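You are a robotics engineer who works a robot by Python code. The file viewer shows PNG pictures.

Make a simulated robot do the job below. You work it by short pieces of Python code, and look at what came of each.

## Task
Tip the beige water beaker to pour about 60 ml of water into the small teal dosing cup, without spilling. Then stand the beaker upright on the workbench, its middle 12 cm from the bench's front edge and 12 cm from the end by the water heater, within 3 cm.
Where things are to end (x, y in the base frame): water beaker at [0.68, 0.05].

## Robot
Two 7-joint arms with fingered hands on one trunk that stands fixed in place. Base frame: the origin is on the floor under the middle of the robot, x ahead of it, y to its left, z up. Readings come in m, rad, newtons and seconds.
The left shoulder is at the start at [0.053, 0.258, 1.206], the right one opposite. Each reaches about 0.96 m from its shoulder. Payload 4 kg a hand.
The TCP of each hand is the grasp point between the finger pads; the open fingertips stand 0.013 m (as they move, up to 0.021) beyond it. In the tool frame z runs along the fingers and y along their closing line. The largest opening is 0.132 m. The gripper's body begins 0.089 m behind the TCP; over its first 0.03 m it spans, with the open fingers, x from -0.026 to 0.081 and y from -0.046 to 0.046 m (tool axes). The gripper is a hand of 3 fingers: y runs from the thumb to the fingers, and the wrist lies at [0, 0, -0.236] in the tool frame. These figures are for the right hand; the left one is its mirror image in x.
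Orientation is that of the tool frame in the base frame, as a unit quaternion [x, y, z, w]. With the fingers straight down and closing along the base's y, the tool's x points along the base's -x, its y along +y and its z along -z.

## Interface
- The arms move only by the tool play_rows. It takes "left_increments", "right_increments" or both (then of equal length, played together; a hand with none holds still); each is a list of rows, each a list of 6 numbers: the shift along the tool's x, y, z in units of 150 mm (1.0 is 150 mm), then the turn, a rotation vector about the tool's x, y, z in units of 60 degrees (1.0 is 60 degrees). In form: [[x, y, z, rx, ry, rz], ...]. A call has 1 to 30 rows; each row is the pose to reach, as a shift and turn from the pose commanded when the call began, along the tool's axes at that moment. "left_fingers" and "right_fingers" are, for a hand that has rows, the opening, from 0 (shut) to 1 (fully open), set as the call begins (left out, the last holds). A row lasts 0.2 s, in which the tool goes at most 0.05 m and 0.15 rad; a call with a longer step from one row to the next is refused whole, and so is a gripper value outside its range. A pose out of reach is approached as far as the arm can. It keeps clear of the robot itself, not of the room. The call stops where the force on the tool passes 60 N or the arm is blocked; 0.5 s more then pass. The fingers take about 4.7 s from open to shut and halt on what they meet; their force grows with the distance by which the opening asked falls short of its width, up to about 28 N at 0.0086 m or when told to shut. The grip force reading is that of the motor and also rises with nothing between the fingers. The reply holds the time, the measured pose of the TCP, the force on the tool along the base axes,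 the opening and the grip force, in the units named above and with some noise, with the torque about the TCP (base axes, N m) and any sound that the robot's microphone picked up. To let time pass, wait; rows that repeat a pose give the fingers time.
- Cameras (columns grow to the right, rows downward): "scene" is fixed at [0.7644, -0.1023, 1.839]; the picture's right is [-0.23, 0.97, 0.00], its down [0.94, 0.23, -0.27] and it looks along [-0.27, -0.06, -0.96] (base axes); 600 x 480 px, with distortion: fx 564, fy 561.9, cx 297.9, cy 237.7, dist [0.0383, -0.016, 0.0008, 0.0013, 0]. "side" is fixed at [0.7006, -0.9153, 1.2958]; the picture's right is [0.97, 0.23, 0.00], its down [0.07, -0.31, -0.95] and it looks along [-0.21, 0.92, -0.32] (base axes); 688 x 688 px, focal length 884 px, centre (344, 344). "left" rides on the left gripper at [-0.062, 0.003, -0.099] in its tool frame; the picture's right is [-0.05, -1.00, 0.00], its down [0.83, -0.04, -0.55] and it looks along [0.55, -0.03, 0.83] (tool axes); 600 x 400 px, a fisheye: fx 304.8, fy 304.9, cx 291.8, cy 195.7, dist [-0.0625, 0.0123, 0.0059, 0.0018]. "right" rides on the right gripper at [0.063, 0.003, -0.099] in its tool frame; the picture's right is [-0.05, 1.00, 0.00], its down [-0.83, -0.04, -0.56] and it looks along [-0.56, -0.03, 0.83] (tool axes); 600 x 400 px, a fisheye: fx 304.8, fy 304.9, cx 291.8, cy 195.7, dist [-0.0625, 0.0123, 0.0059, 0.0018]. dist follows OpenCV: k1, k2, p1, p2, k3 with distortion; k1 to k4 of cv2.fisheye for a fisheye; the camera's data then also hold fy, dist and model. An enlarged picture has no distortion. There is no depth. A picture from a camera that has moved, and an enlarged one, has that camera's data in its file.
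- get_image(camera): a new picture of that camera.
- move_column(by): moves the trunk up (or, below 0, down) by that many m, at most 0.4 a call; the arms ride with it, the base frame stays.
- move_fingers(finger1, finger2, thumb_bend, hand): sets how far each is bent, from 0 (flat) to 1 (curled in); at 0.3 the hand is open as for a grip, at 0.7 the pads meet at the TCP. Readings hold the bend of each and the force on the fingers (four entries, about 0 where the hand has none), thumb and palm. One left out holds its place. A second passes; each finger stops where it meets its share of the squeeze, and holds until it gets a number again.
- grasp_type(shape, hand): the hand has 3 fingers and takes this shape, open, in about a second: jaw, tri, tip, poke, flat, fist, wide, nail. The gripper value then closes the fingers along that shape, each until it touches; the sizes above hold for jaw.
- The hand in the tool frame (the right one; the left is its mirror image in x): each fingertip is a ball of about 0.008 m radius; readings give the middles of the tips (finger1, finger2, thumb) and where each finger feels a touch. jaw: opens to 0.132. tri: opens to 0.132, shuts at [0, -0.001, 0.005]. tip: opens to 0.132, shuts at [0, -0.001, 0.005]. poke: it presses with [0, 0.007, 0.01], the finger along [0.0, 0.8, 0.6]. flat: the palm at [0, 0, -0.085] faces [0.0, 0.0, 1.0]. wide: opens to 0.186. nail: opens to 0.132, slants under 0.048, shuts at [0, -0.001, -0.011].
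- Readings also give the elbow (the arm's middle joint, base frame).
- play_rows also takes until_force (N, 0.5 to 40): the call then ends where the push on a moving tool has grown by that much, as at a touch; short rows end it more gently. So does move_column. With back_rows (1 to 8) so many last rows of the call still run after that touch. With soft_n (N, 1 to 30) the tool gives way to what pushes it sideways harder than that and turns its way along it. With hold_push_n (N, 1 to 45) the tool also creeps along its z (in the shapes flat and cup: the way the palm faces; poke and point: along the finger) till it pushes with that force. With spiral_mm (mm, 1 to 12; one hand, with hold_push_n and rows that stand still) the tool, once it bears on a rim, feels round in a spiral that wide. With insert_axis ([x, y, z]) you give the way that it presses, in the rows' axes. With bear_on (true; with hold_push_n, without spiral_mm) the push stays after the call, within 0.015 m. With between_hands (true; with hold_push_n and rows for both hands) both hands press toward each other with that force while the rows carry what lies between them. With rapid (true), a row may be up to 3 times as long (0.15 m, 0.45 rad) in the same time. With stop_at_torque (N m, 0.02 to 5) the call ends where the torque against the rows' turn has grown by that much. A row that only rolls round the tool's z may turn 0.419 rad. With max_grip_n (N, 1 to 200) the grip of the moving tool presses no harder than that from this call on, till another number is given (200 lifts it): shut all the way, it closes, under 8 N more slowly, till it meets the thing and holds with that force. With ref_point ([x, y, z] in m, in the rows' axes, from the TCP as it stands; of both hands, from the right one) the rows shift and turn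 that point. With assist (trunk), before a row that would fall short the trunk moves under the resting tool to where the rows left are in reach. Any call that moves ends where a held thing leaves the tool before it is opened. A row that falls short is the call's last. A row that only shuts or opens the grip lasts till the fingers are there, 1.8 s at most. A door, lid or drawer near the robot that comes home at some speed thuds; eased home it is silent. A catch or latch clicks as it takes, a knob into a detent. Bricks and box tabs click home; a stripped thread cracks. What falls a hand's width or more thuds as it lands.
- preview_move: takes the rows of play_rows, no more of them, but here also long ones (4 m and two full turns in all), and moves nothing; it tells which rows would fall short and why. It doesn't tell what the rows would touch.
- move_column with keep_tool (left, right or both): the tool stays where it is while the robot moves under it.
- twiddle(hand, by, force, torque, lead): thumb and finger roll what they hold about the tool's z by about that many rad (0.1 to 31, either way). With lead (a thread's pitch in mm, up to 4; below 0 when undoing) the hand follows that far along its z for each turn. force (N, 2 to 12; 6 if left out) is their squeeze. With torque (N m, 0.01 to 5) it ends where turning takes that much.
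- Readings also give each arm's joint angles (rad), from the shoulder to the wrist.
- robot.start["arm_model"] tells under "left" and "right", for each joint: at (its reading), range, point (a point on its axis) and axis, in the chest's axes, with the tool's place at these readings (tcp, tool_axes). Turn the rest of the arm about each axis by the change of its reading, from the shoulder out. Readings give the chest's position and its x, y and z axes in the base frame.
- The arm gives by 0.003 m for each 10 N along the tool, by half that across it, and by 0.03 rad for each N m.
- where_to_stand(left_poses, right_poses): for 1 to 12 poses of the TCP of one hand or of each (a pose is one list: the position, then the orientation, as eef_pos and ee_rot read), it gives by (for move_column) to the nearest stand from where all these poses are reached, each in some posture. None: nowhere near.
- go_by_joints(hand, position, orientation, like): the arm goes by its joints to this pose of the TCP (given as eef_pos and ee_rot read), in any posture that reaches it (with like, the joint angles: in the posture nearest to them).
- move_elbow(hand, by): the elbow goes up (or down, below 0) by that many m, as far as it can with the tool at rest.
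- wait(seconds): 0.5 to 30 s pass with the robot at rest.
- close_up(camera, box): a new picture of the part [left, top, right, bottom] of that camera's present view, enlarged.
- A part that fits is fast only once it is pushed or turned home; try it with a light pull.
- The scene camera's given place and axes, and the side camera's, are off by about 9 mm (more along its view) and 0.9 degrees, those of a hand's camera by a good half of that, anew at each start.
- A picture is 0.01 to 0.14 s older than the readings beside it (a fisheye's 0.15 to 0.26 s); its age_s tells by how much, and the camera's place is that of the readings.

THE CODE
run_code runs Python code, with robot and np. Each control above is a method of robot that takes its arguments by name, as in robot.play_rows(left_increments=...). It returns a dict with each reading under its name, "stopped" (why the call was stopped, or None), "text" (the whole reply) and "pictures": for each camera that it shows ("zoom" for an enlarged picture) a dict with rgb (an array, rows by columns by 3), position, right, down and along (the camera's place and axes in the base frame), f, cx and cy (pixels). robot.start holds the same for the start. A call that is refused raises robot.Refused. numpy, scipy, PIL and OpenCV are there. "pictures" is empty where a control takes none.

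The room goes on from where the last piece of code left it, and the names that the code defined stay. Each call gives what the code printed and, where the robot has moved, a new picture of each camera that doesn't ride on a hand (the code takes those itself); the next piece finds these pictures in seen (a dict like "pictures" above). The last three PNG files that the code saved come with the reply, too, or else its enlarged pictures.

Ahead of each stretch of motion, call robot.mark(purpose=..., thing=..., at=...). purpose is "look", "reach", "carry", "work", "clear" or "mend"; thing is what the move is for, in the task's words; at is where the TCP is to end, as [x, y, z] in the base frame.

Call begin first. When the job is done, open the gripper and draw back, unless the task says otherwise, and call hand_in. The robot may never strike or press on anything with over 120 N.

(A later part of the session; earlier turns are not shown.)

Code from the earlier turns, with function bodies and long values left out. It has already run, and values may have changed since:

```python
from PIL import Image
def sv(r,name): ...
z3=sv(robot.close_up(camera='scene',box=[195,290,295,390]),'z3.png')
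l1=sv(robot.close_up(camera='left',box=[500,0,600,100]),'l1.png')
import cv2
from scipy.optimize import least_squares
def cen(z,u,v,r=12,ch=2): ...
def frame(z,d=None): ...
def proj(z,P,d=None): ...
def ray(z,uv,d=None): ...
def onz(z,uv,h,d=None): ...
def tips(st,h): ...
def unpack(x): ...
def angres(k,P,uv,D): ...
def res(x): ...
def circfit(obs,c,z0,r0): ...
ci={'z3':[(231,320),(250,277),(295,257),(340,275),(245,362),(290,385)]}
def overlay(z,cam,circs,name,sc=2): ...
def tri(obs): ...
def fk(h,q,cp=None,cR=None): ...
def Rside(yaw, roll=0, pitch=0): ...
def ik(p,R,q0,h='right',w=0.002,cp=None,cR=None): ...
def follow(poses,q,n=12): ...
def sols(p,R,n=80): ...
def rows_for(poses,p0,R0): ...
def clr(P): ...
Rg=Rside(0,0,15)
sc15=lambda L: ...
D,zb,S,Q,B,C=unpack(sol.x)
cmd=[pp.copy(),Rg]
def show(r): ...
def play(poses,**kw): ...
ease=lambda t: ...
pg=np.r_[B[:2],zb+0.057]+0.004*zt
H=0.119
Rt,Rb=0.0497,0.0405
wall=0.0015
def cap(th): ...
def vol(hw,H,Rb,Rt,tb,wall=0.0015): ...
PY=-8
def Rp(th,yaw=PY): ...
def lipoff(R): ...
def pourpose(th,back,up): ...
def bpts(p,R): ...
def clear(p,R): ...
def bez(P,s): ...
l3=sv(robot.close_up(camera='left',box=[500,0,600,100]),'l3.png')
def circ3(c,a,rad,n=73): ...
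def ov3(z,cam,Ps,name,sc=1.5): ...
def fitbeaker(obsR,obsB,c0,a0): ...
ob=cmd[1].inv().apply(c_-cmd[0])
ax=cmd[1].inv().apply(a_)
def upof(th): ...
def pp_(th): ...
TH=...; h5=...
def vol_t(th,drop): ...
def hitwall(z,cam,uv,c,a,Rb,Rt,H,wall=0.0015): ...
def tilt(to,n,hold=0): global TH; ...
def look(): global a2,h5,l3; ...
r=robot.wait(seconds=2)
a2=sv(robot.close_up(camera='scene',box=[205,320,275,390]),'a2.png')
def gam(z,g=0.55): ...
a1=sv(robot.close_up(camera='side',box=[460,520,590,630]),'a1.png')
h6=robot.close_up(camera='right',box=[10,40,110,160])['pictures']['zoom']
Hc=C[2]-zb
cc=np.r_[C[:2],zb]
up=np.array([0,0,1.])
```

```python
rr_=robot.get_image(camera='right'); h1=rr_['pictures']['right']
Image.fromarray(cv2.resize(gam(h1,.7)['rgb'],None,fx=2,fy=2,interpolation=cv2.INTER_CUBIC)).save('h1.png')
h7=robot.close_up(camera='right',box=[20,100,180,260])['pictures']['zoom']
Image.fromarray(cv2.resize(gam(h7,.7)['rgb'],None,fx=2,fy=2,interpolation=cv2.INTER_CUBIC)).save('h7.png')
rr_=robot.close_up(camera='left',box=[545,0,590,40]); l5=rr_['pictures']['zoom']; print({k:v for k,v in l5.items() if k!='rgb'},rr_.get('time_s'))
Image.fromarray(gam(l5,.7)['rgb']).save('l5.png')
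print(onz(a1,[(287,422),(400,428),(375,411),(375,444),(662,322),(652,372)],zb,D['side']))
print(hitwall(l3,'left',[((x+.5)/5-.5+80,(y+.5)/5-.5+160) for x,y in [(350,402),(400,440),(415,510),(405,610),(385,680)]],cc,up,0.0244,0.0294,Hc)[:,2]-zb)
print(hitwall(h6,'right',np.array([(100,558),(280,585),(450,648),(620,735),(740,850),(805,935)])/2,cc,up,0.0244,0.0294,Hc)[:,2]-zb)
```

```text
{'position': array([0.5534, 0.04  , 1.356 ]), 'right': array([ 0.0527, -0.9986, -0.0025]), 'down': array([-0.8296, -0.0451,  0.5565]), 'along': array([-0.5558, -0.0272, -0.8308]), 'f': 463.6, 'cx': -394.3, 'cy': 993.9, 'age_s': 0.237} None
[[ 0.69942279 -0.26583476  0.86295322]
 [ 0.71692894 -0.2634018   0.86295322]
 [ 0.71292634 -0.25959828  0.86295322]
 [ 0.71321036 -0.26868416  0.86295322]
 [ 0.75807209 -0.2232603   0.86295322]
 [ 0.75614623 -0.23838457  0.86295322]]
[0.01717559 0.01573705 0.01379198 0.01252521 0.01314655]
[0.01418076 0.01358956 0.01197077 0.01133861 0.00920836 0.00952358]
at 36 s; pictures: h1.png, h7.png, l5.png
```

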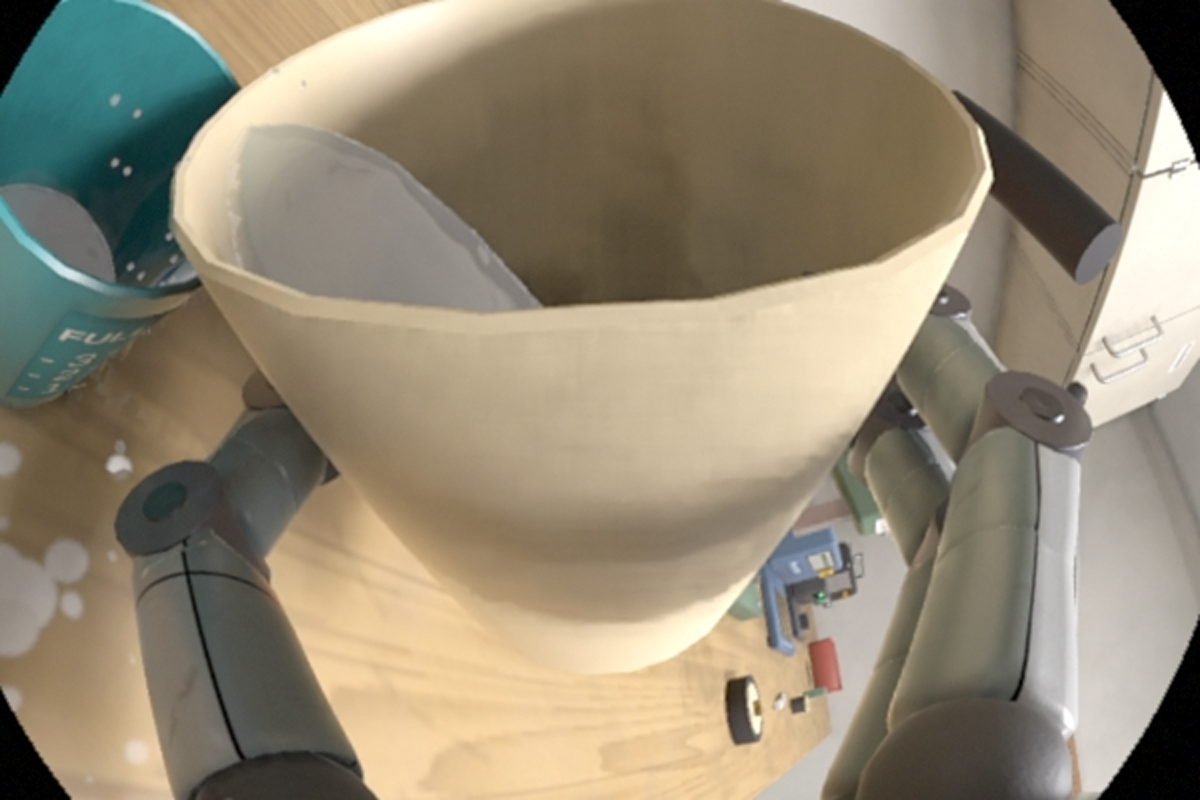

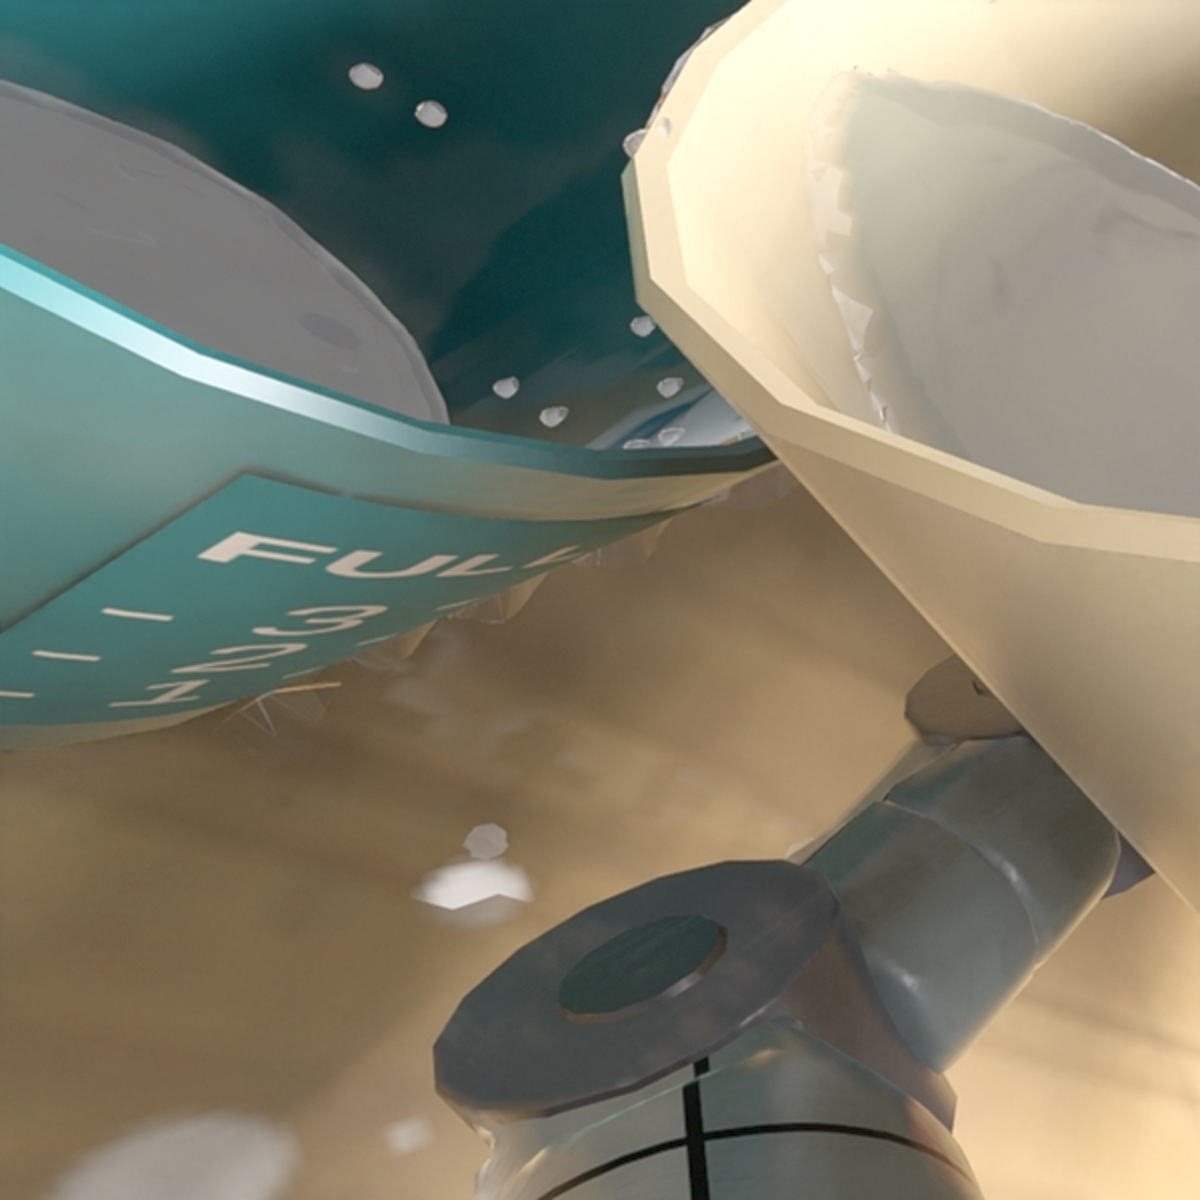

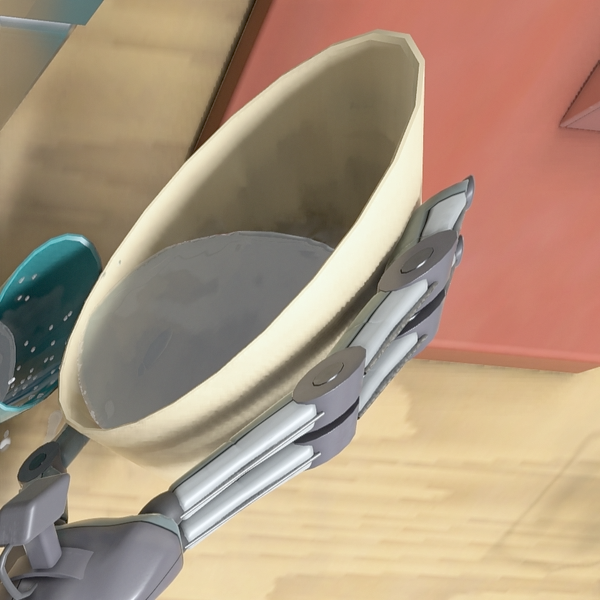

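```python
a3=sv(robot.close_up(camera='scene',box=[170,300,280,390]),'a3.png')
obsR=[(a3,'scene',[(305,66),(333,72),(353,97),(365,138),(365,190),(354,250),(333,305),(305,350),(272,384),(240,400),(213,403),(187,394),(166,367),(154,325),(155,265),(168,205),(196,143),(230,98),(270,72)])]
obsB=[(a1,'side',[(43,122),(62,82),(98,49),(152,26),(218,15),(295,18),(375,33),(452,60),(520,97),(574,141),(609,188),(625,235),(622,280),(597,318),(556,346),(498,365),(432,371),(358,367),(284,351),(215,326),(152,292),(101,253),(64,208),(45,164)])]
c_,a_,e_=fitbeaker(obsR,obsB,cmd[0]+cmd[1].apply(ob),cmd[1].apply(ax))
print(cmd[0]+cmd[1].apply(ob),cmd[1].apply(ax),c_,a_,e_)
d=np.array([0,0,-1.])+a_[2]*a_; d/=np.linalg.norm(d); lip=c_+H*a_+(Rt-wall)*d; th=np.degrees(np.arccos(a_[2])); print(th,lip-C[:3])
for nm,z,uv in(('t24.4',a3,[(238,99),(290,142),(322,178),(340,210),(170,331),(240,329),(290,315),(320,297)]),('now',a2,[(115,0),(175,48),(215,92),(240,135),(247,175),(238,205),(215,238),(160,267),(100,280),(20,279)])):
    W=hitwall(z,'scene',uv,c_,a_,Rb,Rt,H); print(nm,(lip[2]-W[:,2]).round(4),[round(vol_t(th,x)) for x in lip[2]-W[:,2]])
for nm,uv in(('t24.6',[(310,169),(265,187),(230,220),(380,172)]),('now',[(315,173),(270,189),(230,225),(380,177)])):
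    W=hitwall(l3,'left',uv,c_,a_,Rb,Rt,H); print(nm,(lip[2]-W[:,2]).round(4),[round(vol_t(th,x)) for x in lip[2]-W[:,2]])
print('cup t24.5',hitwall(h5,'right',[(165,478),(220,491),(260,513),(283,535)],cc,up,0.0244,0.0294,Hc)[:,2]-zb)
print('cup now',hitwall(h5,'right',[(140,457),(200,471),(260,495),(305,530)],cc,up,0.0244,0.0294,Hc)[:,2]-zb)
print('cup floor',hitwall(z3,'scene',ci['z3'],cc,up,0.0244,0.0294,Hc)[:,2]-zb,hitwall(l1,'left',[(142,257),(148,268),(146,280)],cc,up,0.0244,0.0294,Hc)[:,2]-zb)
Image.fromarray(cv2.resize(gam(l1)['rgb'][160:360,80:280],None,fx=5,fy=5,interpolation=cv2.INTER_CUBIC)).save('l4.png')
h8=robot.close_up(camera='right',box=[0,10,130,210])['pictures']['zoom']
ov3(gam(h8,.7),'right',[circ3(C[:3],up,C[3]),circ3(cc,up,0.0244)],'h8.png',2)
```

```text
[ 0.70300525 -0.3286582   0.94165313] [0.11850538 0.90153939 0.41615287] [ 0.70341942 -0.32902413  0.94211859] [0.10782118 0.90406052 0.41358091] 0.000285023983890043
65.57001888732299 [-0.0024446 -0.0096904  0.0154282]
t24.4 [-0.0016 -0.0005 -0.0002  0.     -0.0013 -0.0007 -0.      0.0003] [157, 148, 145, 143, 155, 150, 143, 141]
now [0.0014 0.0013 0.0012 0.0012 0.0013 0.0016 0.0014 0.0012 0.0008 0.0012] [132, 133, 133, 134, 132, 130, 132, 133, 136, 134]
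t24.6 [-0.003  -0.001   0.0015 -0.0047] [170, 152, 131, 186]
now [-0.0015  0.0003  0.0026 -0.0027] [156, 141, 122, 167]
cup t24.5 [ 0.00458912  0.00419145  0.00200544 -0.00071209]
cup now [0.01360511 0.01086511 0.00998847 0.00878911]
cup floor [-0.00428538 -0.00512666 -0.00351426  0.0028019  -0.00508837 -0.00019221] [-0.00103429 -0.00094613 -0.00438924]
at 36 s; pictures: a3.png, l4.png, h8.png
```

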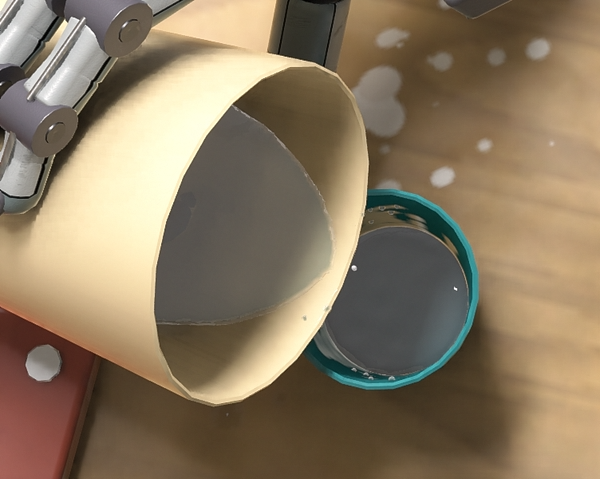

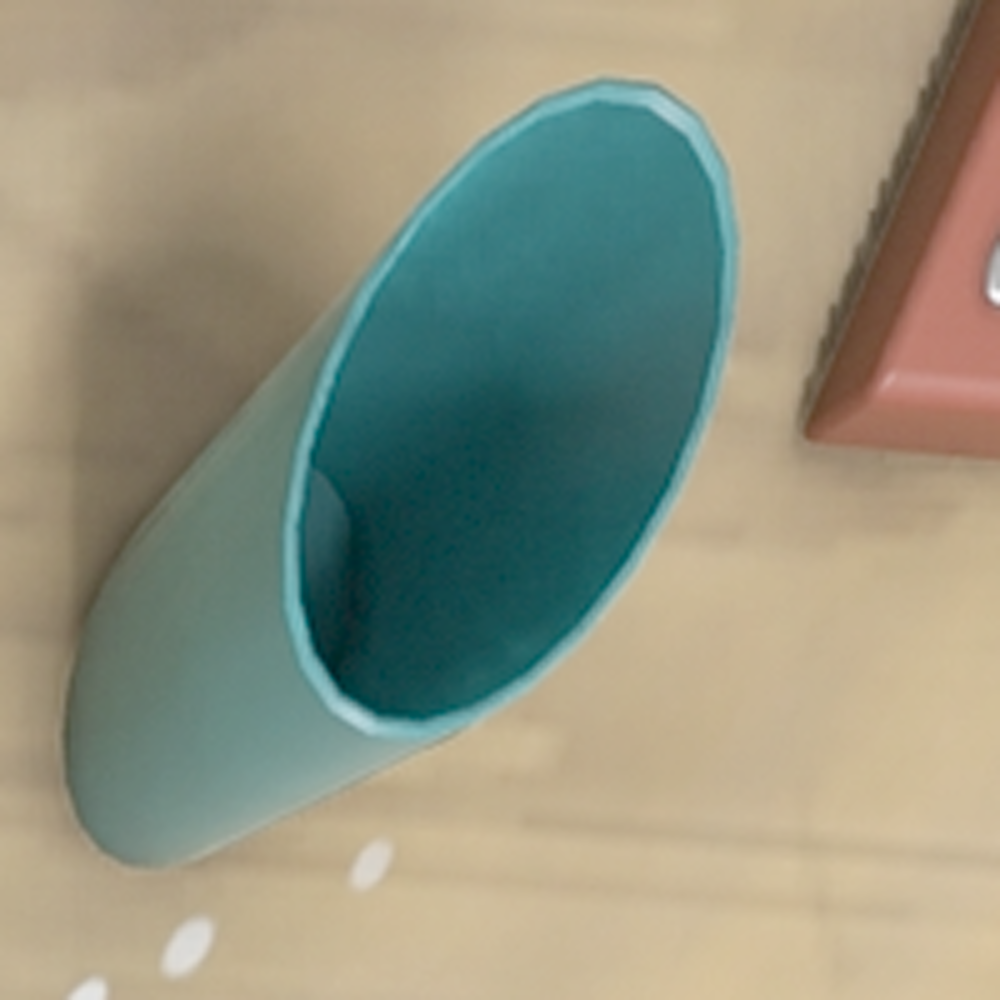

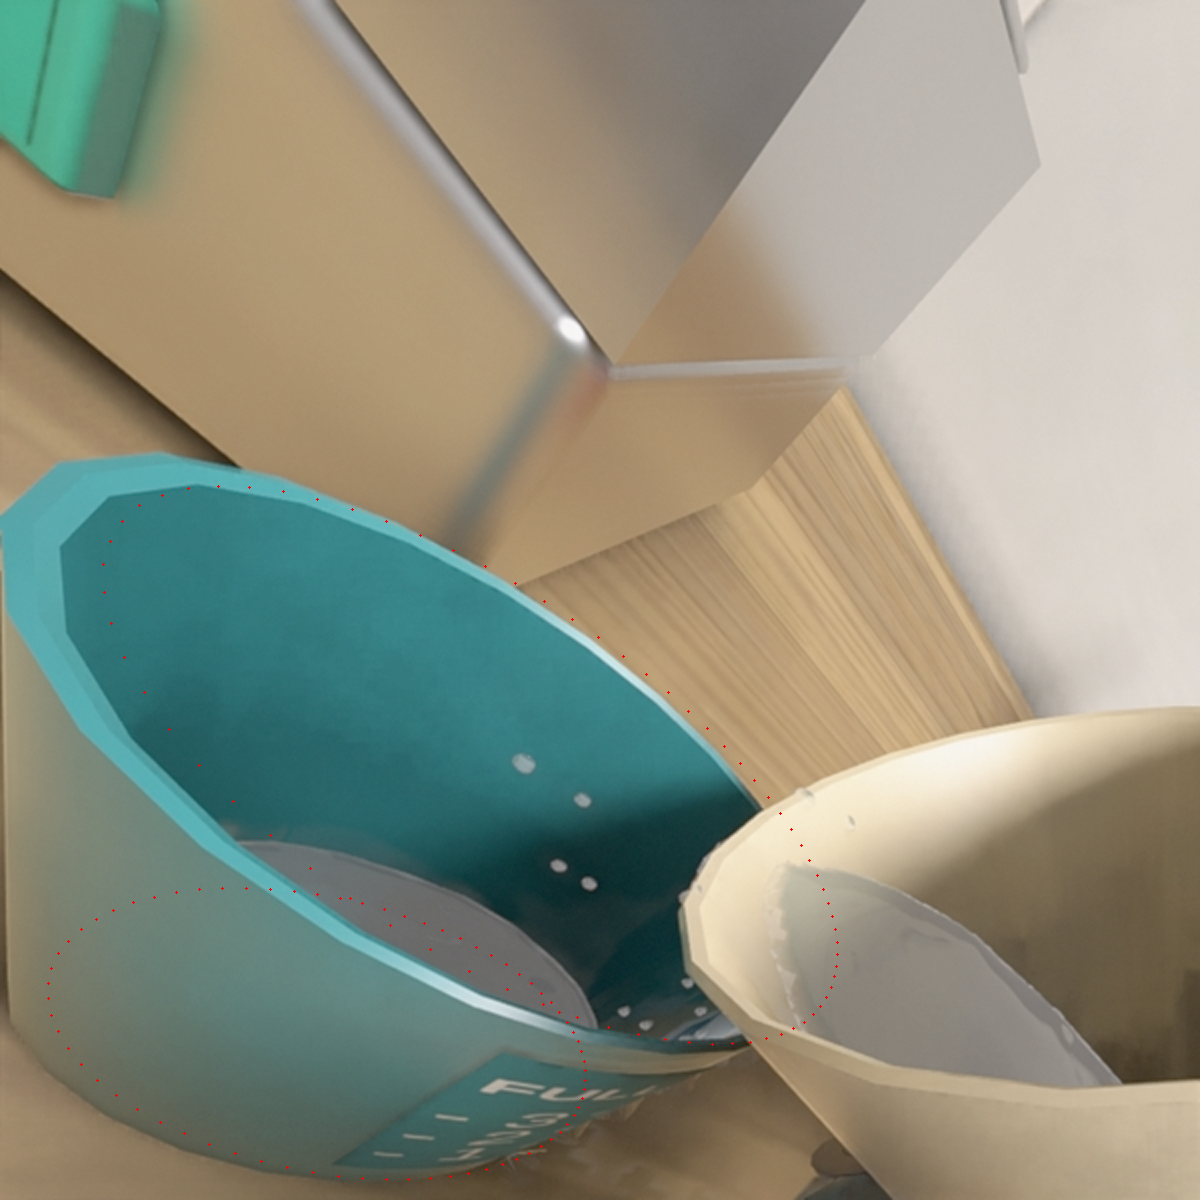

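```python
un5=lambda L:[((x+.5)/5-.5+80,(y+.5)/5-.5+160) for x,y in L]
print('floor',hitwall(l1,'left',un5([(315,467),(345,505),(352,540),(350,600),(335,665)]),cc,up,0.0243,0.0295,Hc,.0017)[:,2]-zb)
print('water',hitwall(l3,'left',un5([(350,402),(400,440),(415,510),(405,610),(385,680)]),cc,up,0.0243,0.0295,Hc,.0017)[:,2]-zb)
print('rim l1',np.linalg.norm(onz(l1,un5([(610,90),(725,240),(292,540),(410,728),(420,240)]),C[2],D['left'])[:,:2]-C[:2],axis=1))
print('rim l3',np.linalg.norm(onz(l3,un5([(620,82),(725,180),(300,540),(410,725),(425,235)]),C[2],D['left'])[:,:2]-C[:2],axis=1))
z50=robot.close_up(camera='scene',box=[140,285,280,395])['pictures']['zoom']
c5_,a5_=np.array([0.70281749,-0.33714088,0.92033897]),np.array([0.0976391,0.75306809,0.6506574])
d=np.array([0,0,-1.])+a5_[2]*a5_; d/=np.linalg.norm(d); lp=c5_+H*a5_+(Rt-wall)*d
W=hitwall(z50,'scene',[(302,215),(290,175),(262,135),(230,112),(290,262),(255,295),(200,314),(165,314)],c5_,a5_,Rb,Rt,H); print('50deg',[round(vol_t(49.41,x)) for x in lp[2]-W[:,2]])
# local fit of the hand camera on the cup
def fitcup(z,inner,outer,basep,wat,cam='right',h0=0.015):
    def f(x):
        dd=D[cam]+np.r_[x[:3],x[3:6]]; o=list(x[:3]/0.002*3e-4)+list(x[3:6]/0.006*3e-4)
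        for uv,h,rad in((inner,Hc,0.0278),(outer,Hc,0.0295),(basep,0,0.0243),(wat,x[6],0.0226+0.0052*x[6]/Hc)):
            if len(uv): o+=list(np.linalg.norm(onz(z,uv,zb+h,dd)[:,:2]-C[:2],axis=1)-rad)
        return np.array(o)
    s=least_squares(f,np.r_[np.zeros(6),h0],x_scale=.01); return s.x.round(4),np.std(s.fun).round(5),(s.fun[-len(wat):]*1e3).round(1)
hf=lambda L:(np.array(L)+.5)/2-.5
print(fitcup(h8,hf([(60,546),(106,497),(197,485),(305,503),(410,540),(595,650),(700,740),(66,630),(133,738),(226,836),(355,925),(485,995),(590,1028),(680,1040)]),hf([(160,453),(60,463),(4,605),(80,727),(345,940),(465,1005),(590,1042),(680,1054)]),hf([(40,1062),(140,1130),(270,1170),(400,1180)]),hf([(250,842),(330,849),(420,877),(500,920),(560,968),(596,1020)])))
cupvol=lambda h:vol(h,Hc,0.0243,0.0295,0.002,0.0017)
print({h:round(cupvol(h/1000),1) for h in (12,14,16,18,30,32,34,36,38,40)})
Image.fromarray(z50['rgb']).save('a3.png')
```

```text
floor [ 0.00247378  0.00221434  0.00147875  0.00031651 -0.00059713]
water [0.01767982 0.01611308 0.01414684 0.012902   0.01360877]
rim l1 [0.028758   0.02802366 0.02885223 0.02893337 0.02653543]
rim l3 [0.03076312 0.02931445 0.02845161 0.02728263 0.02827067]
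50deg [167, 168, 178, 168, 164, 164, 172, 168]
(array([ 0.002 , -0.0017,  0.0018, -0.0049, -0.0014, -0.0089,  0.014 ]), np.float64(0.0002), array([-0.2,  0.4,  0.3, -0.3, -0.3,  0.1]))
{12: np.float64(16.8), 14: np.float64(20.3), 16: np.float64(23.8), 18: np.float64(27.4), 30: np.float64(49.9), 32: np.float64(53.8), 34: np.float64(57.7), 36: np.float64(61.7), 38: np.float64(65.8), 40: np.float64(69.9)}
at 36 s; pictures: a3.png
```

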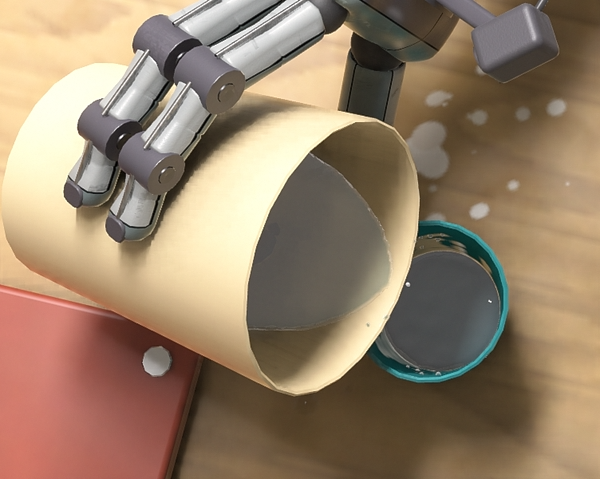

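```python
X,e=tri([(h7,'right',(320,484)),(l3,'left',(185.6,343.2))]); print('thumb mid',X,e,cmd[1].inv().apply(X-cmd[0]))
ths=np.arange(55,80,.25); caps=np.array([cap(t) for t in ths])
def sim(prof,th0,V,k,n,E0=0,tail=1.0,log=False):
    t=np.arange(0,len(prof)*.2+tail,.005); a=np.interp(t-.15,np.arange(len(prof)+1)*.2,np.r_[th0,prof]); x=th0; V0=V; Qs=[];Vs=[]
    for ai in a:
        x+=(ai-x)*.005/.11; E=max(V-np.interp(x-.43,ths,caps)-E0,0); Q=k*(E/18.)**n; V-=Q*.005; Qs.append(Q); Vs.append(V0-V)
    return (t,np.array(Qs),np.array(Vs)) if log else V0-V
first=58+8*np.sin(np.linspace(0,np.pi/2,16)[1:])
models=[(6.5,2,0),(4,2,0),(6.5,1.5,0),(7,1.5,2),(7,1,4),(9,2,2),(6.5,2.5,0)]
prof=np.r_[65.7,65.3,65,65,65.3,66.5,68,68.9,69.3,69.6,69.9,70.2,70.5,70.8,71.1,71.4,71.7,71.9,69.5,66,63.5,63]
for m in models:
    t,Qs,Vs=sim(first,58,168,*m,tail=12,log=True)
    t2,Q2,V2=sim(prof,66,168-Vs[-1],*m,log=True)
    print(m,'first: at3.2 %.1f end %.1f'%(Vs[int(3.25/.005)],Vs[-1]),' second %.1f'%V2[-1],Q2[::40].round(0)[5:22])
ob=cmd[1].inv().apply(c_-cmd[0]); ax=cmd[1].inv().apply(a_)
def pq(th,back): return pourpose(th,back,0.0055+(0.0295-back)*np.tan(np.radians(86-th)))
for th,bk in((66,.009),(65,0),(66,-.002),(69,-.002),(72,-.002),(63,.001)): print(th,bk,pq(th,bk)[0].round(4),clear(*pq(th,bk)))
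print(cmd[0])
```

```text
thumb mid [ 0.669  -0.215   0.9424] [np.float64(0.0027), np.float64(0.0027)] [ 0.02515573 -0.04272799 -0.06190305]
(6.5, 2, 0) first: at3.2 6.6 end 21.2  second 36.4 [ 0.  0.  1.  7. 15. 18. 17. 17. 16. 16. 16. 15. 15. 15. 13.  1.  0.]
(4, 2, 0) first: at3.2 4.6 end 19.5  second 31.6 [ 0.  0.  1.  5. 11. 13. 14. 14. 14. 14. 14. 14. 14. 14. 12.  2.  0.]
(6.5, 1.5, 0) first: at3.2 6.7 end 22.8  second 32.1 [ 0.  0.  1.  6. 11. 14. 14. 14. 14. 14. 14. 14. 14. 14. 13.  3.  0.]
(7, 1.5, 2) first: at3.2 6.1 end 21.0  second 33.0 [ 0.  0.  1.  7. 12. 14. 15. 15. 15. 15. 15. 14. 14. 14. 13.  3.  0.]
(7, 1, 4) first: at3.2 5.8 end 20.5  second 28.2 [ 0.  0.  1.  6. 10. 11. 11. 12. 12. 12. 12. 12. 12. 13. 12.  5.  0.]
(9, 2, 2) first: at3.2 6.9 end 20.1  second 39.3 [ 0.  0.  1.  9. 19. 21. 20. 19. 18. 17. 16. 16. 15. 15. 12.  0.  0.]
(6.5, 2.5, 0) first: at3.2 6.5 end 19.9  second 39.5 [ 0.  0.  1.  9. 20. 22. 20. 19. 18. 17. 16. 15. 15. 15. 12.  0.  0.]
66 0.009 [ 0.7153 -0.2759  0.9639] [0.041 0.005 0.106 0.037 0.015 0.088]
65 0 [ 0.7166 -0.2673  0.9665] [0.043 0.005 0.107 0.04  0.005 0.09 ]
66 -0.002 [ 0.7169 -0.265   0.9679] [0.045 0.005 0.107 0.041 0.004 0.091]
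69 -0.002 [ 0.717 -0.264  0.97 ] [0.049 0.005 0.106 0.042 0.006 0.089]
72 -0.002 [ 0.7171 -0.2627  0.9721] [0.054 0.005 0.104 0.042 0.007 0.087]
63 0.001 [ 0.7164 -0.2689  0.9646] [0.04  0.005 0.107 0.039 0.005 0.09 ]
[ 0.71421937 -0.27610138  0.96503423]
at 36 s; pictures: none, as the robot has not moved
```

```python
prof=np.r_[65.7,65.3,65,64.9,65,65.4,66.6,68.1,68.9,np.linspace(69.3,72.2,10),69.8,66.3,63.8,63]
print([round(sim(prof,66,147,*m),1) for m in models])
bk=np.r_[0.0095-0.011*ease(np.linspace(0,1,7)[1:]),[-0.0015]*(len(prof)-8),-0.0005,0.001]
path=[pq(t,b_) for t,b_ in zip(prof,bk)]
print(np.min([clear(*q) for q in path],axis=0))
robot.mark(purpose='work',thing='water beaker',at=path[-1][0].round(4).tolist())
r=play(path); TH=63
a1=sv(robot.close_up(camera='side',box=[460,520,590,630]),'a1.png')
h8=robot.close_up(camera='right',box=[0,10,130,210])['pictures']['zoom']; ov3(gam(h8,.7),'right',[],'h8.png',2)
a3=sv(robot.close_up(camera='scene',box=[170,300,280,390]),'a3.png')
```

```text
[np.float64(37.9), np.float64(31.5), np.float64(34.7), np.float64(34.1), np.float64(28.7), np.float64(39.8), np.float64(39.9)]
[0.04  0.005 0.104 0.037 0.004 0.087]
t 40.7 stopped None
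   right_eef_pos: [0.716, -0.2698, 0.9647]
   right_ee_rot: [0.697, 0.271, 0.488, 0.45]
   right_contact_force: [0.1, 0.3, -1.8]
   right_wrist_torque: [0.03, 0.04, -0.03]
   right_gripper_width: 0.0825
   right_grasp_force: 14.2
   right_shape: jaw
   right_bend: [0.45, 0.45, 0.45]
   right_finger forces: [7.2, 6.1, 0.0, 0.1, 15.3, 0.0]
   right_fingertips: [[0.0118, 0.0484, 0.0053], [-0.0118, 0.0488, 0.0057], [0.0002, -0.0512, 0.0038]]
   right_touch: [[0.0113, 0.0439, 0.0027], [-0.0107, 0.0442, 0.0044], [0.0001, -0.0446, -0.0035]]
   right_joint angles: [0.394, 0.276, -0.506, 1.662, -0.911, -0.941, 1.705]
   right_elbow: [0.1691, -0.3395, 0.8941]
   right joints allow a turn about the tool's z of: [1.571, -5.76]
   chest position: [0.0186, -0.0009, 1.2106]
at 41 s; pictures: scene, side, a1.png, h8.png, a3.png
```

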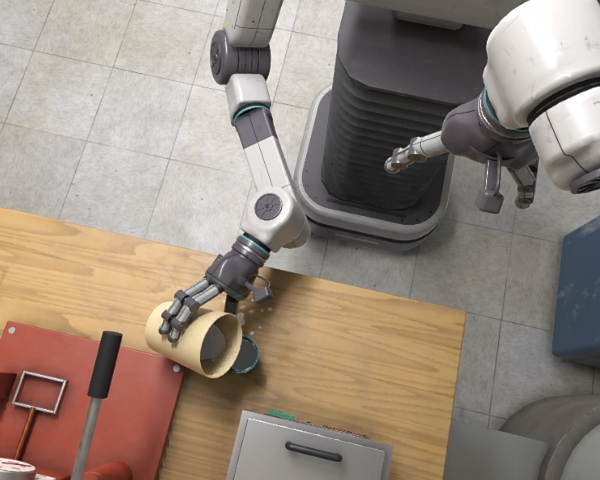

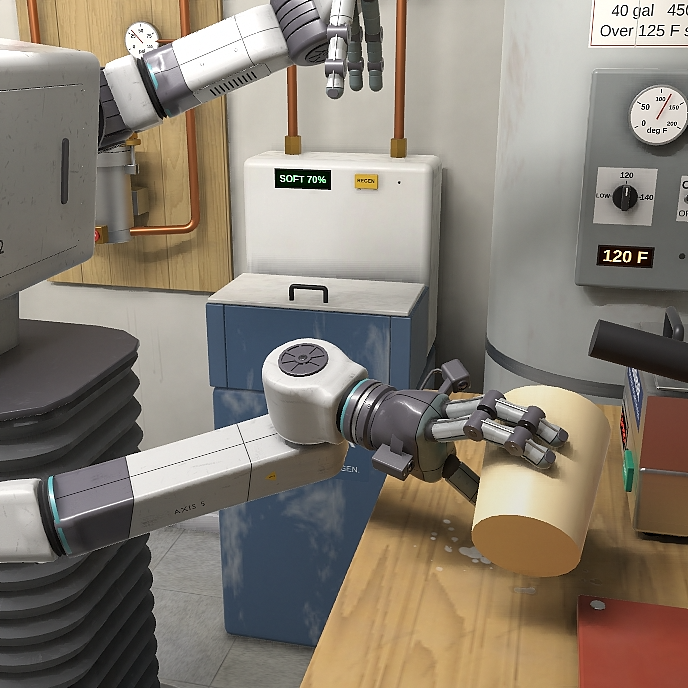

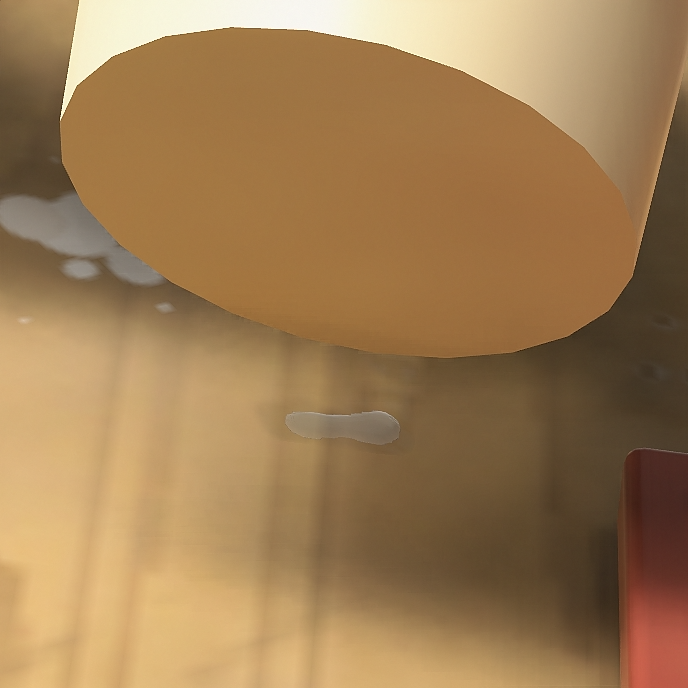

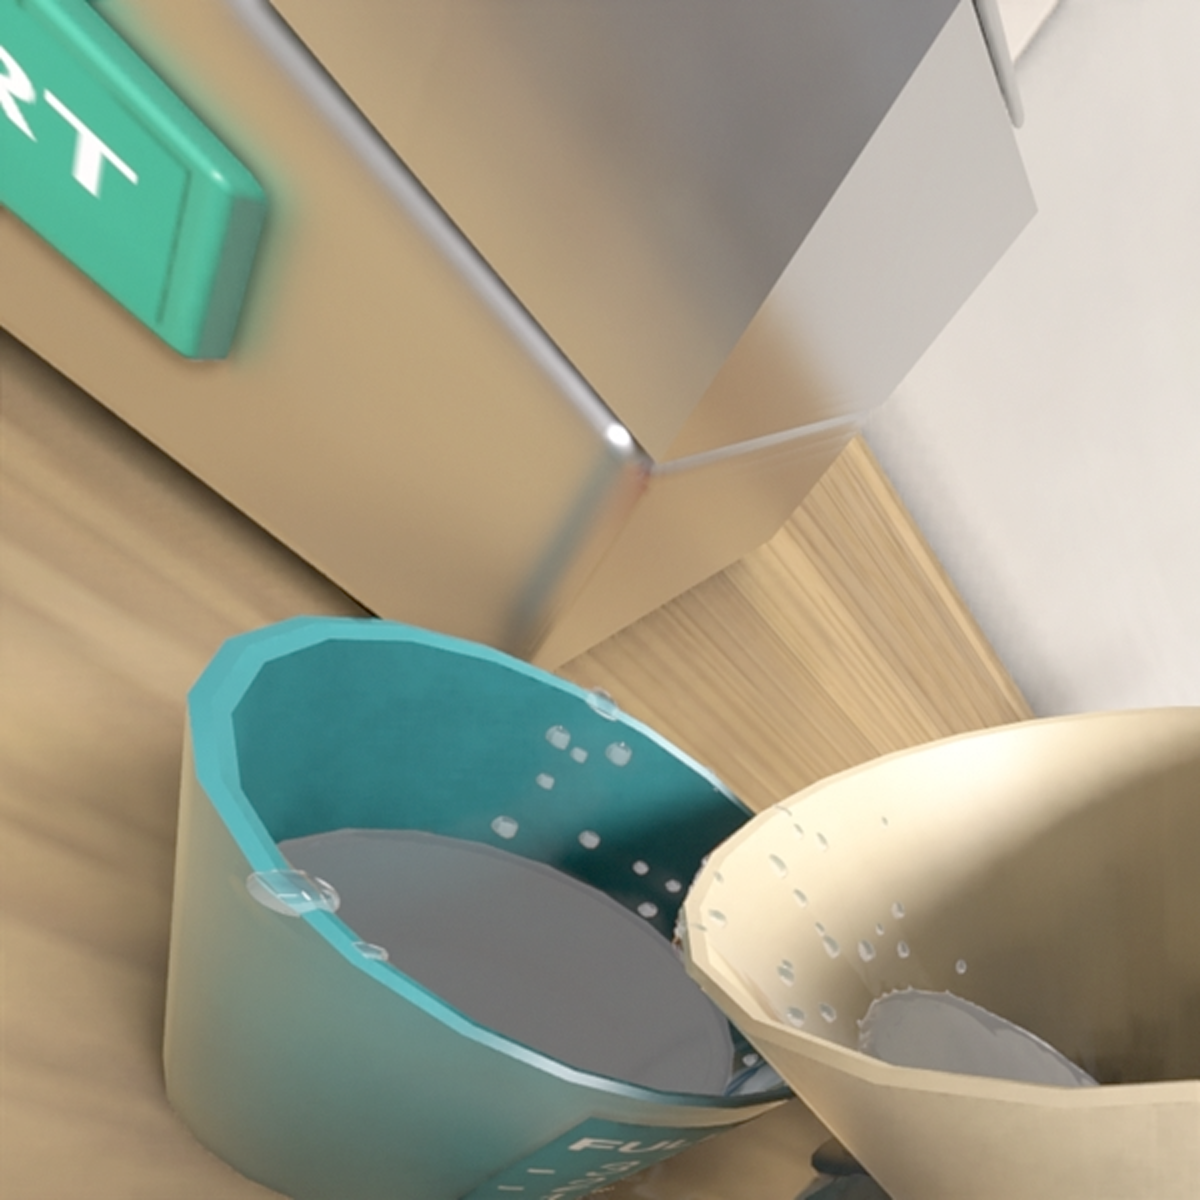

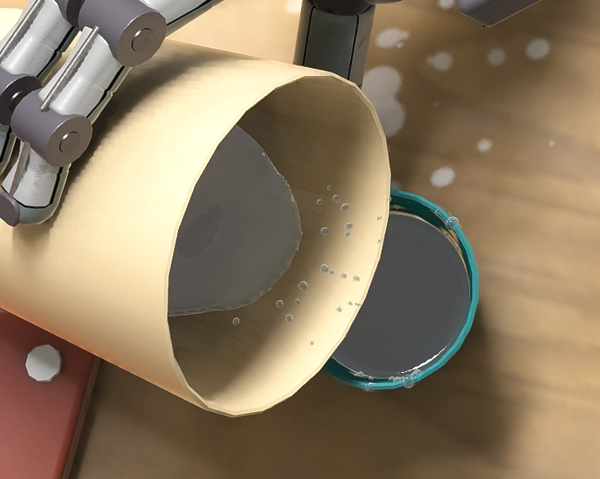

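```python
inn=hf([(232,713),(264,662),(332,640),(417,642),(503,665),(237,785),(287,870),(470,1022),(580,1071),(675,1094)])
out_=hf([(188,693),(226,640),(300,616),(393,621),(192,771),(450,1030),(575,1085),(675,1106)])
bas=hf([(165,1090),(200,1140),(265,1182)])
print(fitcup(h8,inn,out_,bas,hf([(282,842),(350,828),(430,833),(500,850),(570,877),(640,922),(725,1020),(732,1065)]),h0=0.035))
h9=robot.close_up(camera='right',box=[0,10,130,210])['pictures']['zoom']; ov3(gam(h9,.7),'right',[],'h8.png',2)
a3=sv(robot.close_up(camera='scene',box=[170,300,280,390]),'a3.png')
l3=robot.close_up(camera='left',box=[500,0,600,100])['pictures']['zoom']
Image.fromarray(cv2.resize(gam(l3)['rgb'][160:360,80:280],None,fx=5,fy=5,interpolation=cv2.INTER_CUBIC)).save('l4.png')
```

```text
(array([ 0.002 , -0.0023,  0.0015, -0.0048, -0.0028, -0.0073,  0.0372]), np.float64(0.00018), array([-0. ,  0.2,  0.2,  0. ,  0.1, -0.5,  0.1,  0.1]))
at 41 s; pictures: h8.png, a3.png, l4.png
```

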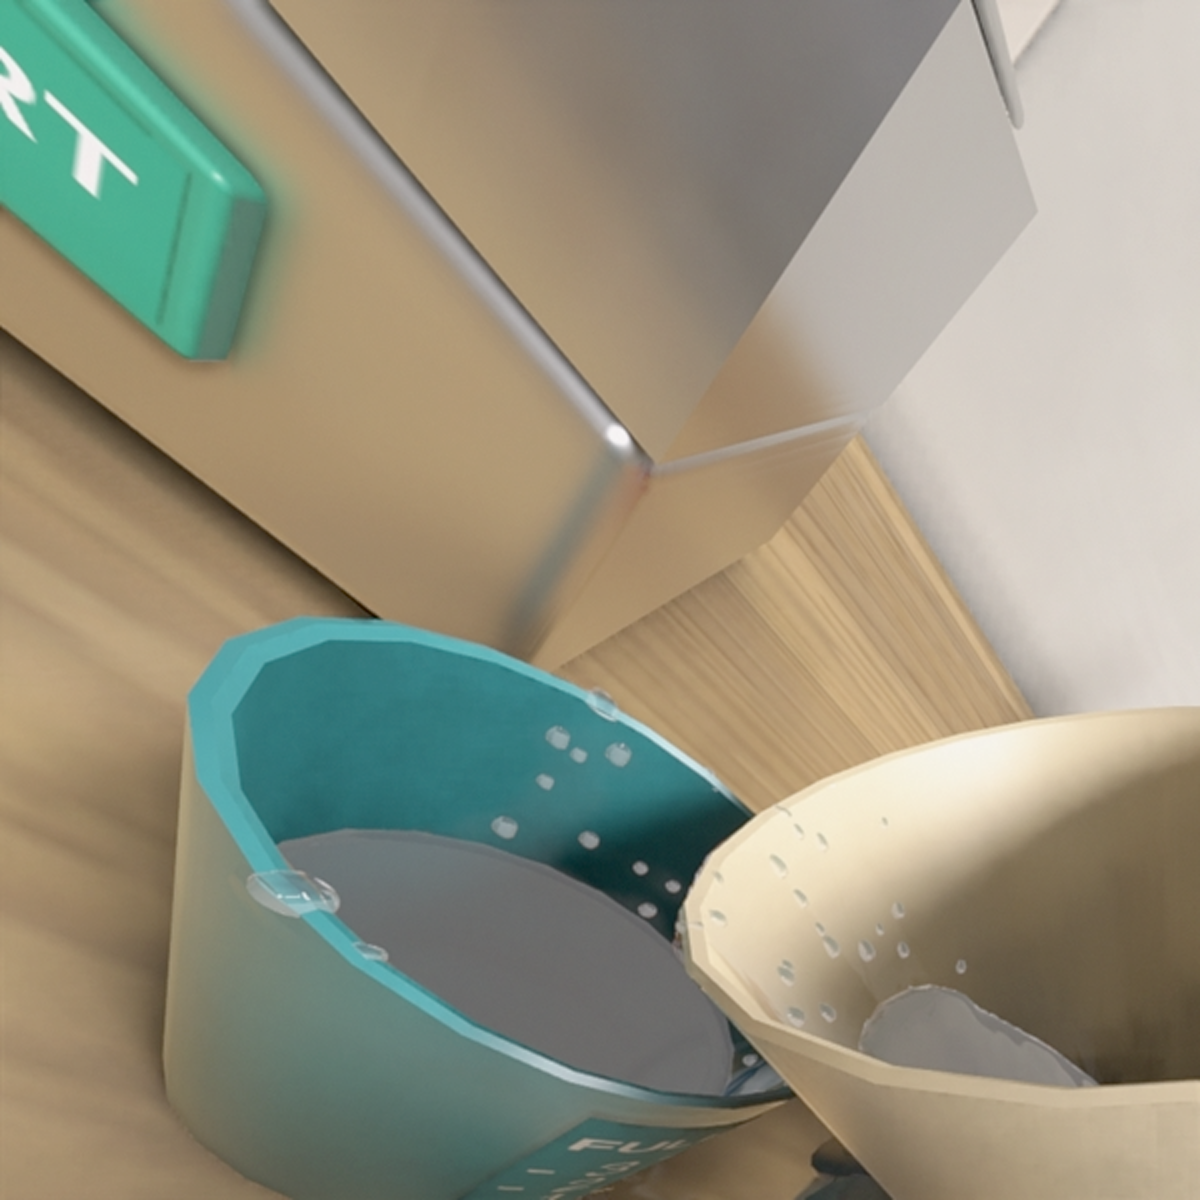

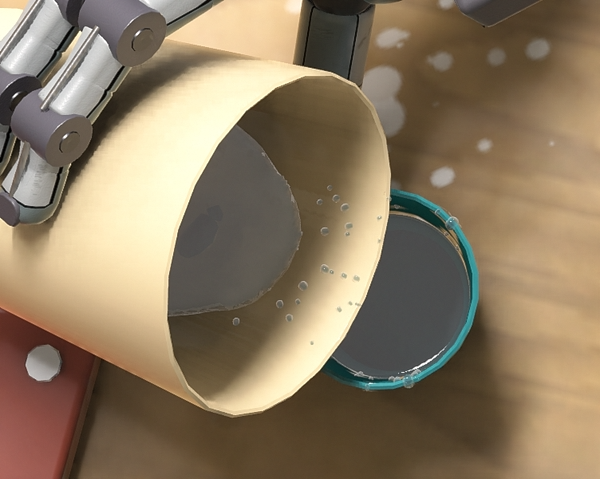

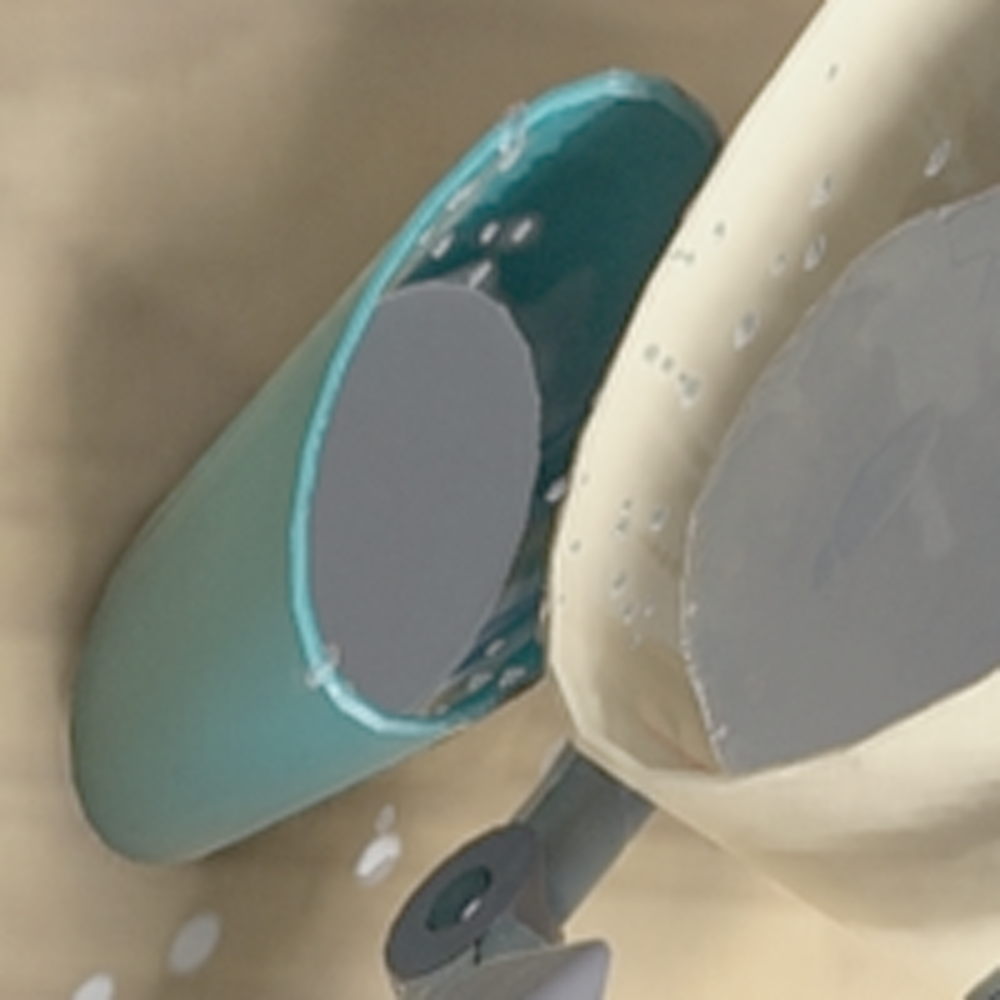

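```python
print('cup',cupvol(.0372),hitwall(l3,'left',un5([(440,280),(500,302),(535,370),(538,450),(515,560),(470,655)]),cc,up,0.0243,0.0295,Hc,.0017)[:,2]-zb)
obsR=[(a3,'scene',[(327,74),(356,84),(378,114),(388,160),(388,210),(376,268),(354,322),(325,365),(298,397),(265,412),(235,415),(207,406),(184,378),(170,340),(168,290),(177,232),(204,170),(238,120),(280,87)])]
obsB=[(a1,'side',[(60,122),(77,86),(112,57),(165,37),(232,27),(307,30),(386,45),(462,71),(530,106),(584,147),(620,191),(636,234),(633,275),(609,310),(568,336),(512,352),(446,357),(373,352),(299,337),(230,312),(168,280),(116,243),(80,202),(62,161)])]
c_,a_,e_=fitbeaker(obsR,obsB,cmd[0]+cmd[1].apply(ob),cmd[1].apply(ax))
print(cmd[0]+cmd[1].apply(ob),cmd[1].apply(ax),c_,a_,e_)
d=np.array([0,0,-1.])+a_[2]*a_; d/=np.linalg.norm(d); lip=c_+H*a_+(Rt-wall)*d; th=np.degrees(np.arccos(a_[2])); print(th,lip-C[:3])
W=hitwall(a3,'scene',[(242,126),(270,158),(290,190),(301,230),(291,265),(265,295),(230,308),(180,315)],c_,a_,Rb,Rt,H); print([round(vol_t(th,x)) for x in lip[2]-W[:,2]])
print('axis in grasp frame',Rg.apply(cmd[1].inv().apply(a_)),Rg.apply(cmd[1].inv().apply(c_-cmd[0])))
from scipy.interpolate import CubicSpline, PchipInterpolator
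FY=30; Rf=Rp(0,FY); goal=np.array([0.68,0.051,zb]); pf=goal-Rf.apply(ob); pf[2]=pg[2]
key=[(0,cmd[0],63,PY),(0.8,pourpose(54,0.012,0.028)[0],54,PY),(1.6,[0.700,-0.305,0.965],30,-7),(2.4,[0.655,-0.300,0.968],8,-3),(3.2,[0.617,-0.245,0.968],0,5),(4.0,[0.610,-0.155,0.968],0,14),(4.8,[0.635,-0.055,0.966],0,22),(5.6,[0.672,0.028,0.955],0,28),(6.6,pf+[0,0,0.008],0,FY)]
tk=[k[0] for k in key]; cs=CubicSpline(tk,np.array([k[1] for k in key],float),bc_type='clamped')
ang=PchipInterpolator([-1]+tk+[8],[[63,PY]]+[[k[2],k[3]] for k in key]+[[0,FY]])
path=[(cs(t),Rp(*ang(t))) for t in np.linspace(0,6.6,31)[1:]]
prev=cmd
for q in path:
    print(q[0].round(3),clear(*q),round(np.linalg.norm(q[0]-prev[0]),3),round((prev[1].inv()*q[1]).magnitude(),3)); prev=q
print(robot.preview_move(right_increments=rows_for(path,*cmd))['text'])
```

```text
cup 64.16322302180448 [0.04233267 0.04037915 0.0390103  0.03782724 0.03709193 0.03627106]
[ 0.70576573 -0.32056682  0.93891443] [0.10463514 0.88139067 0.46065386] [ 0.70530021 -0.32056639  0.93751584] [0.10795164 0.88588407 0.45117164] 0.00031801564662883625
63.18111982023599 [-0.0002785  -0.00160319  0.0161678 ]
[99, 94, 92, 92, 91, 95, 93, 90]
axis in grasp frame [-0.01639017  0.0030928   0.99986089] [-0.00379047  0.00022393 -0.05926287]
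[ 0.716 -0.27   0.964] [0.039 0.006 0.107 0.039 0.005 0.089] 0.001 0.017
[ 0.716 -0.273  0.964] [0.037 0.008 0.104 0.04  0.006 0.088] 0.003 0.043
[ 0.716 -0.277  0.963] [0.035 0.011 0.1   0.042 0.008 0.086] 0.005 0.058
[ 0.714 -0.284  0.963] [0.033 0.017 0.092 0.044 0.011 0.084] 0.006 0.067
[ 0.712 -0.291  0.963] [0.031 0.025 0.082 0.048 0.015 0.084] 0.007 0.104
[ 0.709 -0.298  0.964] [0.031 0.035 0.073 0.055 0.018 0.087] 0.008 0.129
[ 0.702 -0.304  0.965] [0.031 0.044 0.068 0.062 0.023 0.093] 0.009 0.128
[ 0.693 -0.307  0.966] [0.033 0.052 0.068 0.068 0.031 0.102] 0.01 0.116
[ 0.681 -0.308  0.967] [0.036 0.057 0.072 0.074 0.038 0.113] 0.012 0.122
[ 0.667 -0.306  0.967] [0.039 0.06  0.078 0.08  0.044 0.124] 0.014 0.11
[ 0.654 -0.299  0.968] [0.042 0.061 0.085 0.08  0.049 0.134] 0.015 0.079
[ 0.641 -0.289  0.968] [0.044 0.059 0.094 0.081 0.055 0.143] 0.016 0.064
[ 0.63  -0.274  0.968] [0.045 0.055 0.105 0.081 0.06  0.151] 0.018 0.061
[ 0.621 -0.256  0.968] [0.046 0.051 0.118 0.079 0.067 0.159] 0.02 0.051
[ 0.614 -0.235  0.968] [0.046 0.047 0.131 0.079 0.074 0.166] 0.022 0.042
[ 0.61  -0.212  0.968] [0.046 0.045 0.147 0.079 0.083 0.174] 0.024 0.044
[ 0.609 -0.186  0.968] [0.046 0.044 0.163 0.079 0.071 0.183] 0.025 0.044
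[ 0.61  -0.16   0.968] [0.046 0.047 0.18  0.079 0.061 0.194] 0.027 0.043
[ 0.613 -0.133  0.968] [0.045 0.053 0.198 0.079 0.055 0.207] 0.028 0.041
[ 0.619 -0.105  0.967] [0.045 0.063 0.217 0.079 0.055 0.222] 0.028 0.04
[ 0.627 -0.077  0.967] [0.044 0.076 0.237 0.078 0.062 0.238] 0.029 0.038
[ 0.637 -0.05   0.966] [0.043 0.092 0.258 0.077 0.075 0.256] 0.029 0.034
[ 0.648 -0.024  0.964] [0.042 0.11  0.278 0.076 0.087 0.275] 0.029 0.034
[0.659 0.    0.962] [0.039 0.128 0.298 0.073 0.102 0.294] 0.027 0.032
[0.668 0.02  0.958] [0.035 0.144 0.316 0.069 0.117 0.312] 0.023 0.025
[0.675 0.035 0.951] [0.029 0.156 0.331 0.062 0.129 0.327] 0.018 0.014
[0.68  0.045 0.943] [0.021 0.164 0.341 0.054 0.137 0.339] 0.013 0.011
[0.682 0.051 0.935] [0.013 0.168 0.349 0.046 0.142 0.347] 0.01 0.009
[0.682 0.053 0.929] [0.007 0.17  0.353 0.04  0.144 0.352] 0.007 0.006
[0.682 0.054 0.927] [0.005 0.17  0.354 0.038 0.145 0.353] 0.002 0.002
every row is in reach
right fingertips at the last pose, as now bent (base frame): [[0.714, 0.015, 0.937], [0.709, 0.012, 0.914], [0.66, 0.1, 0.926]]
at 41 s; pictures: scene, side
```

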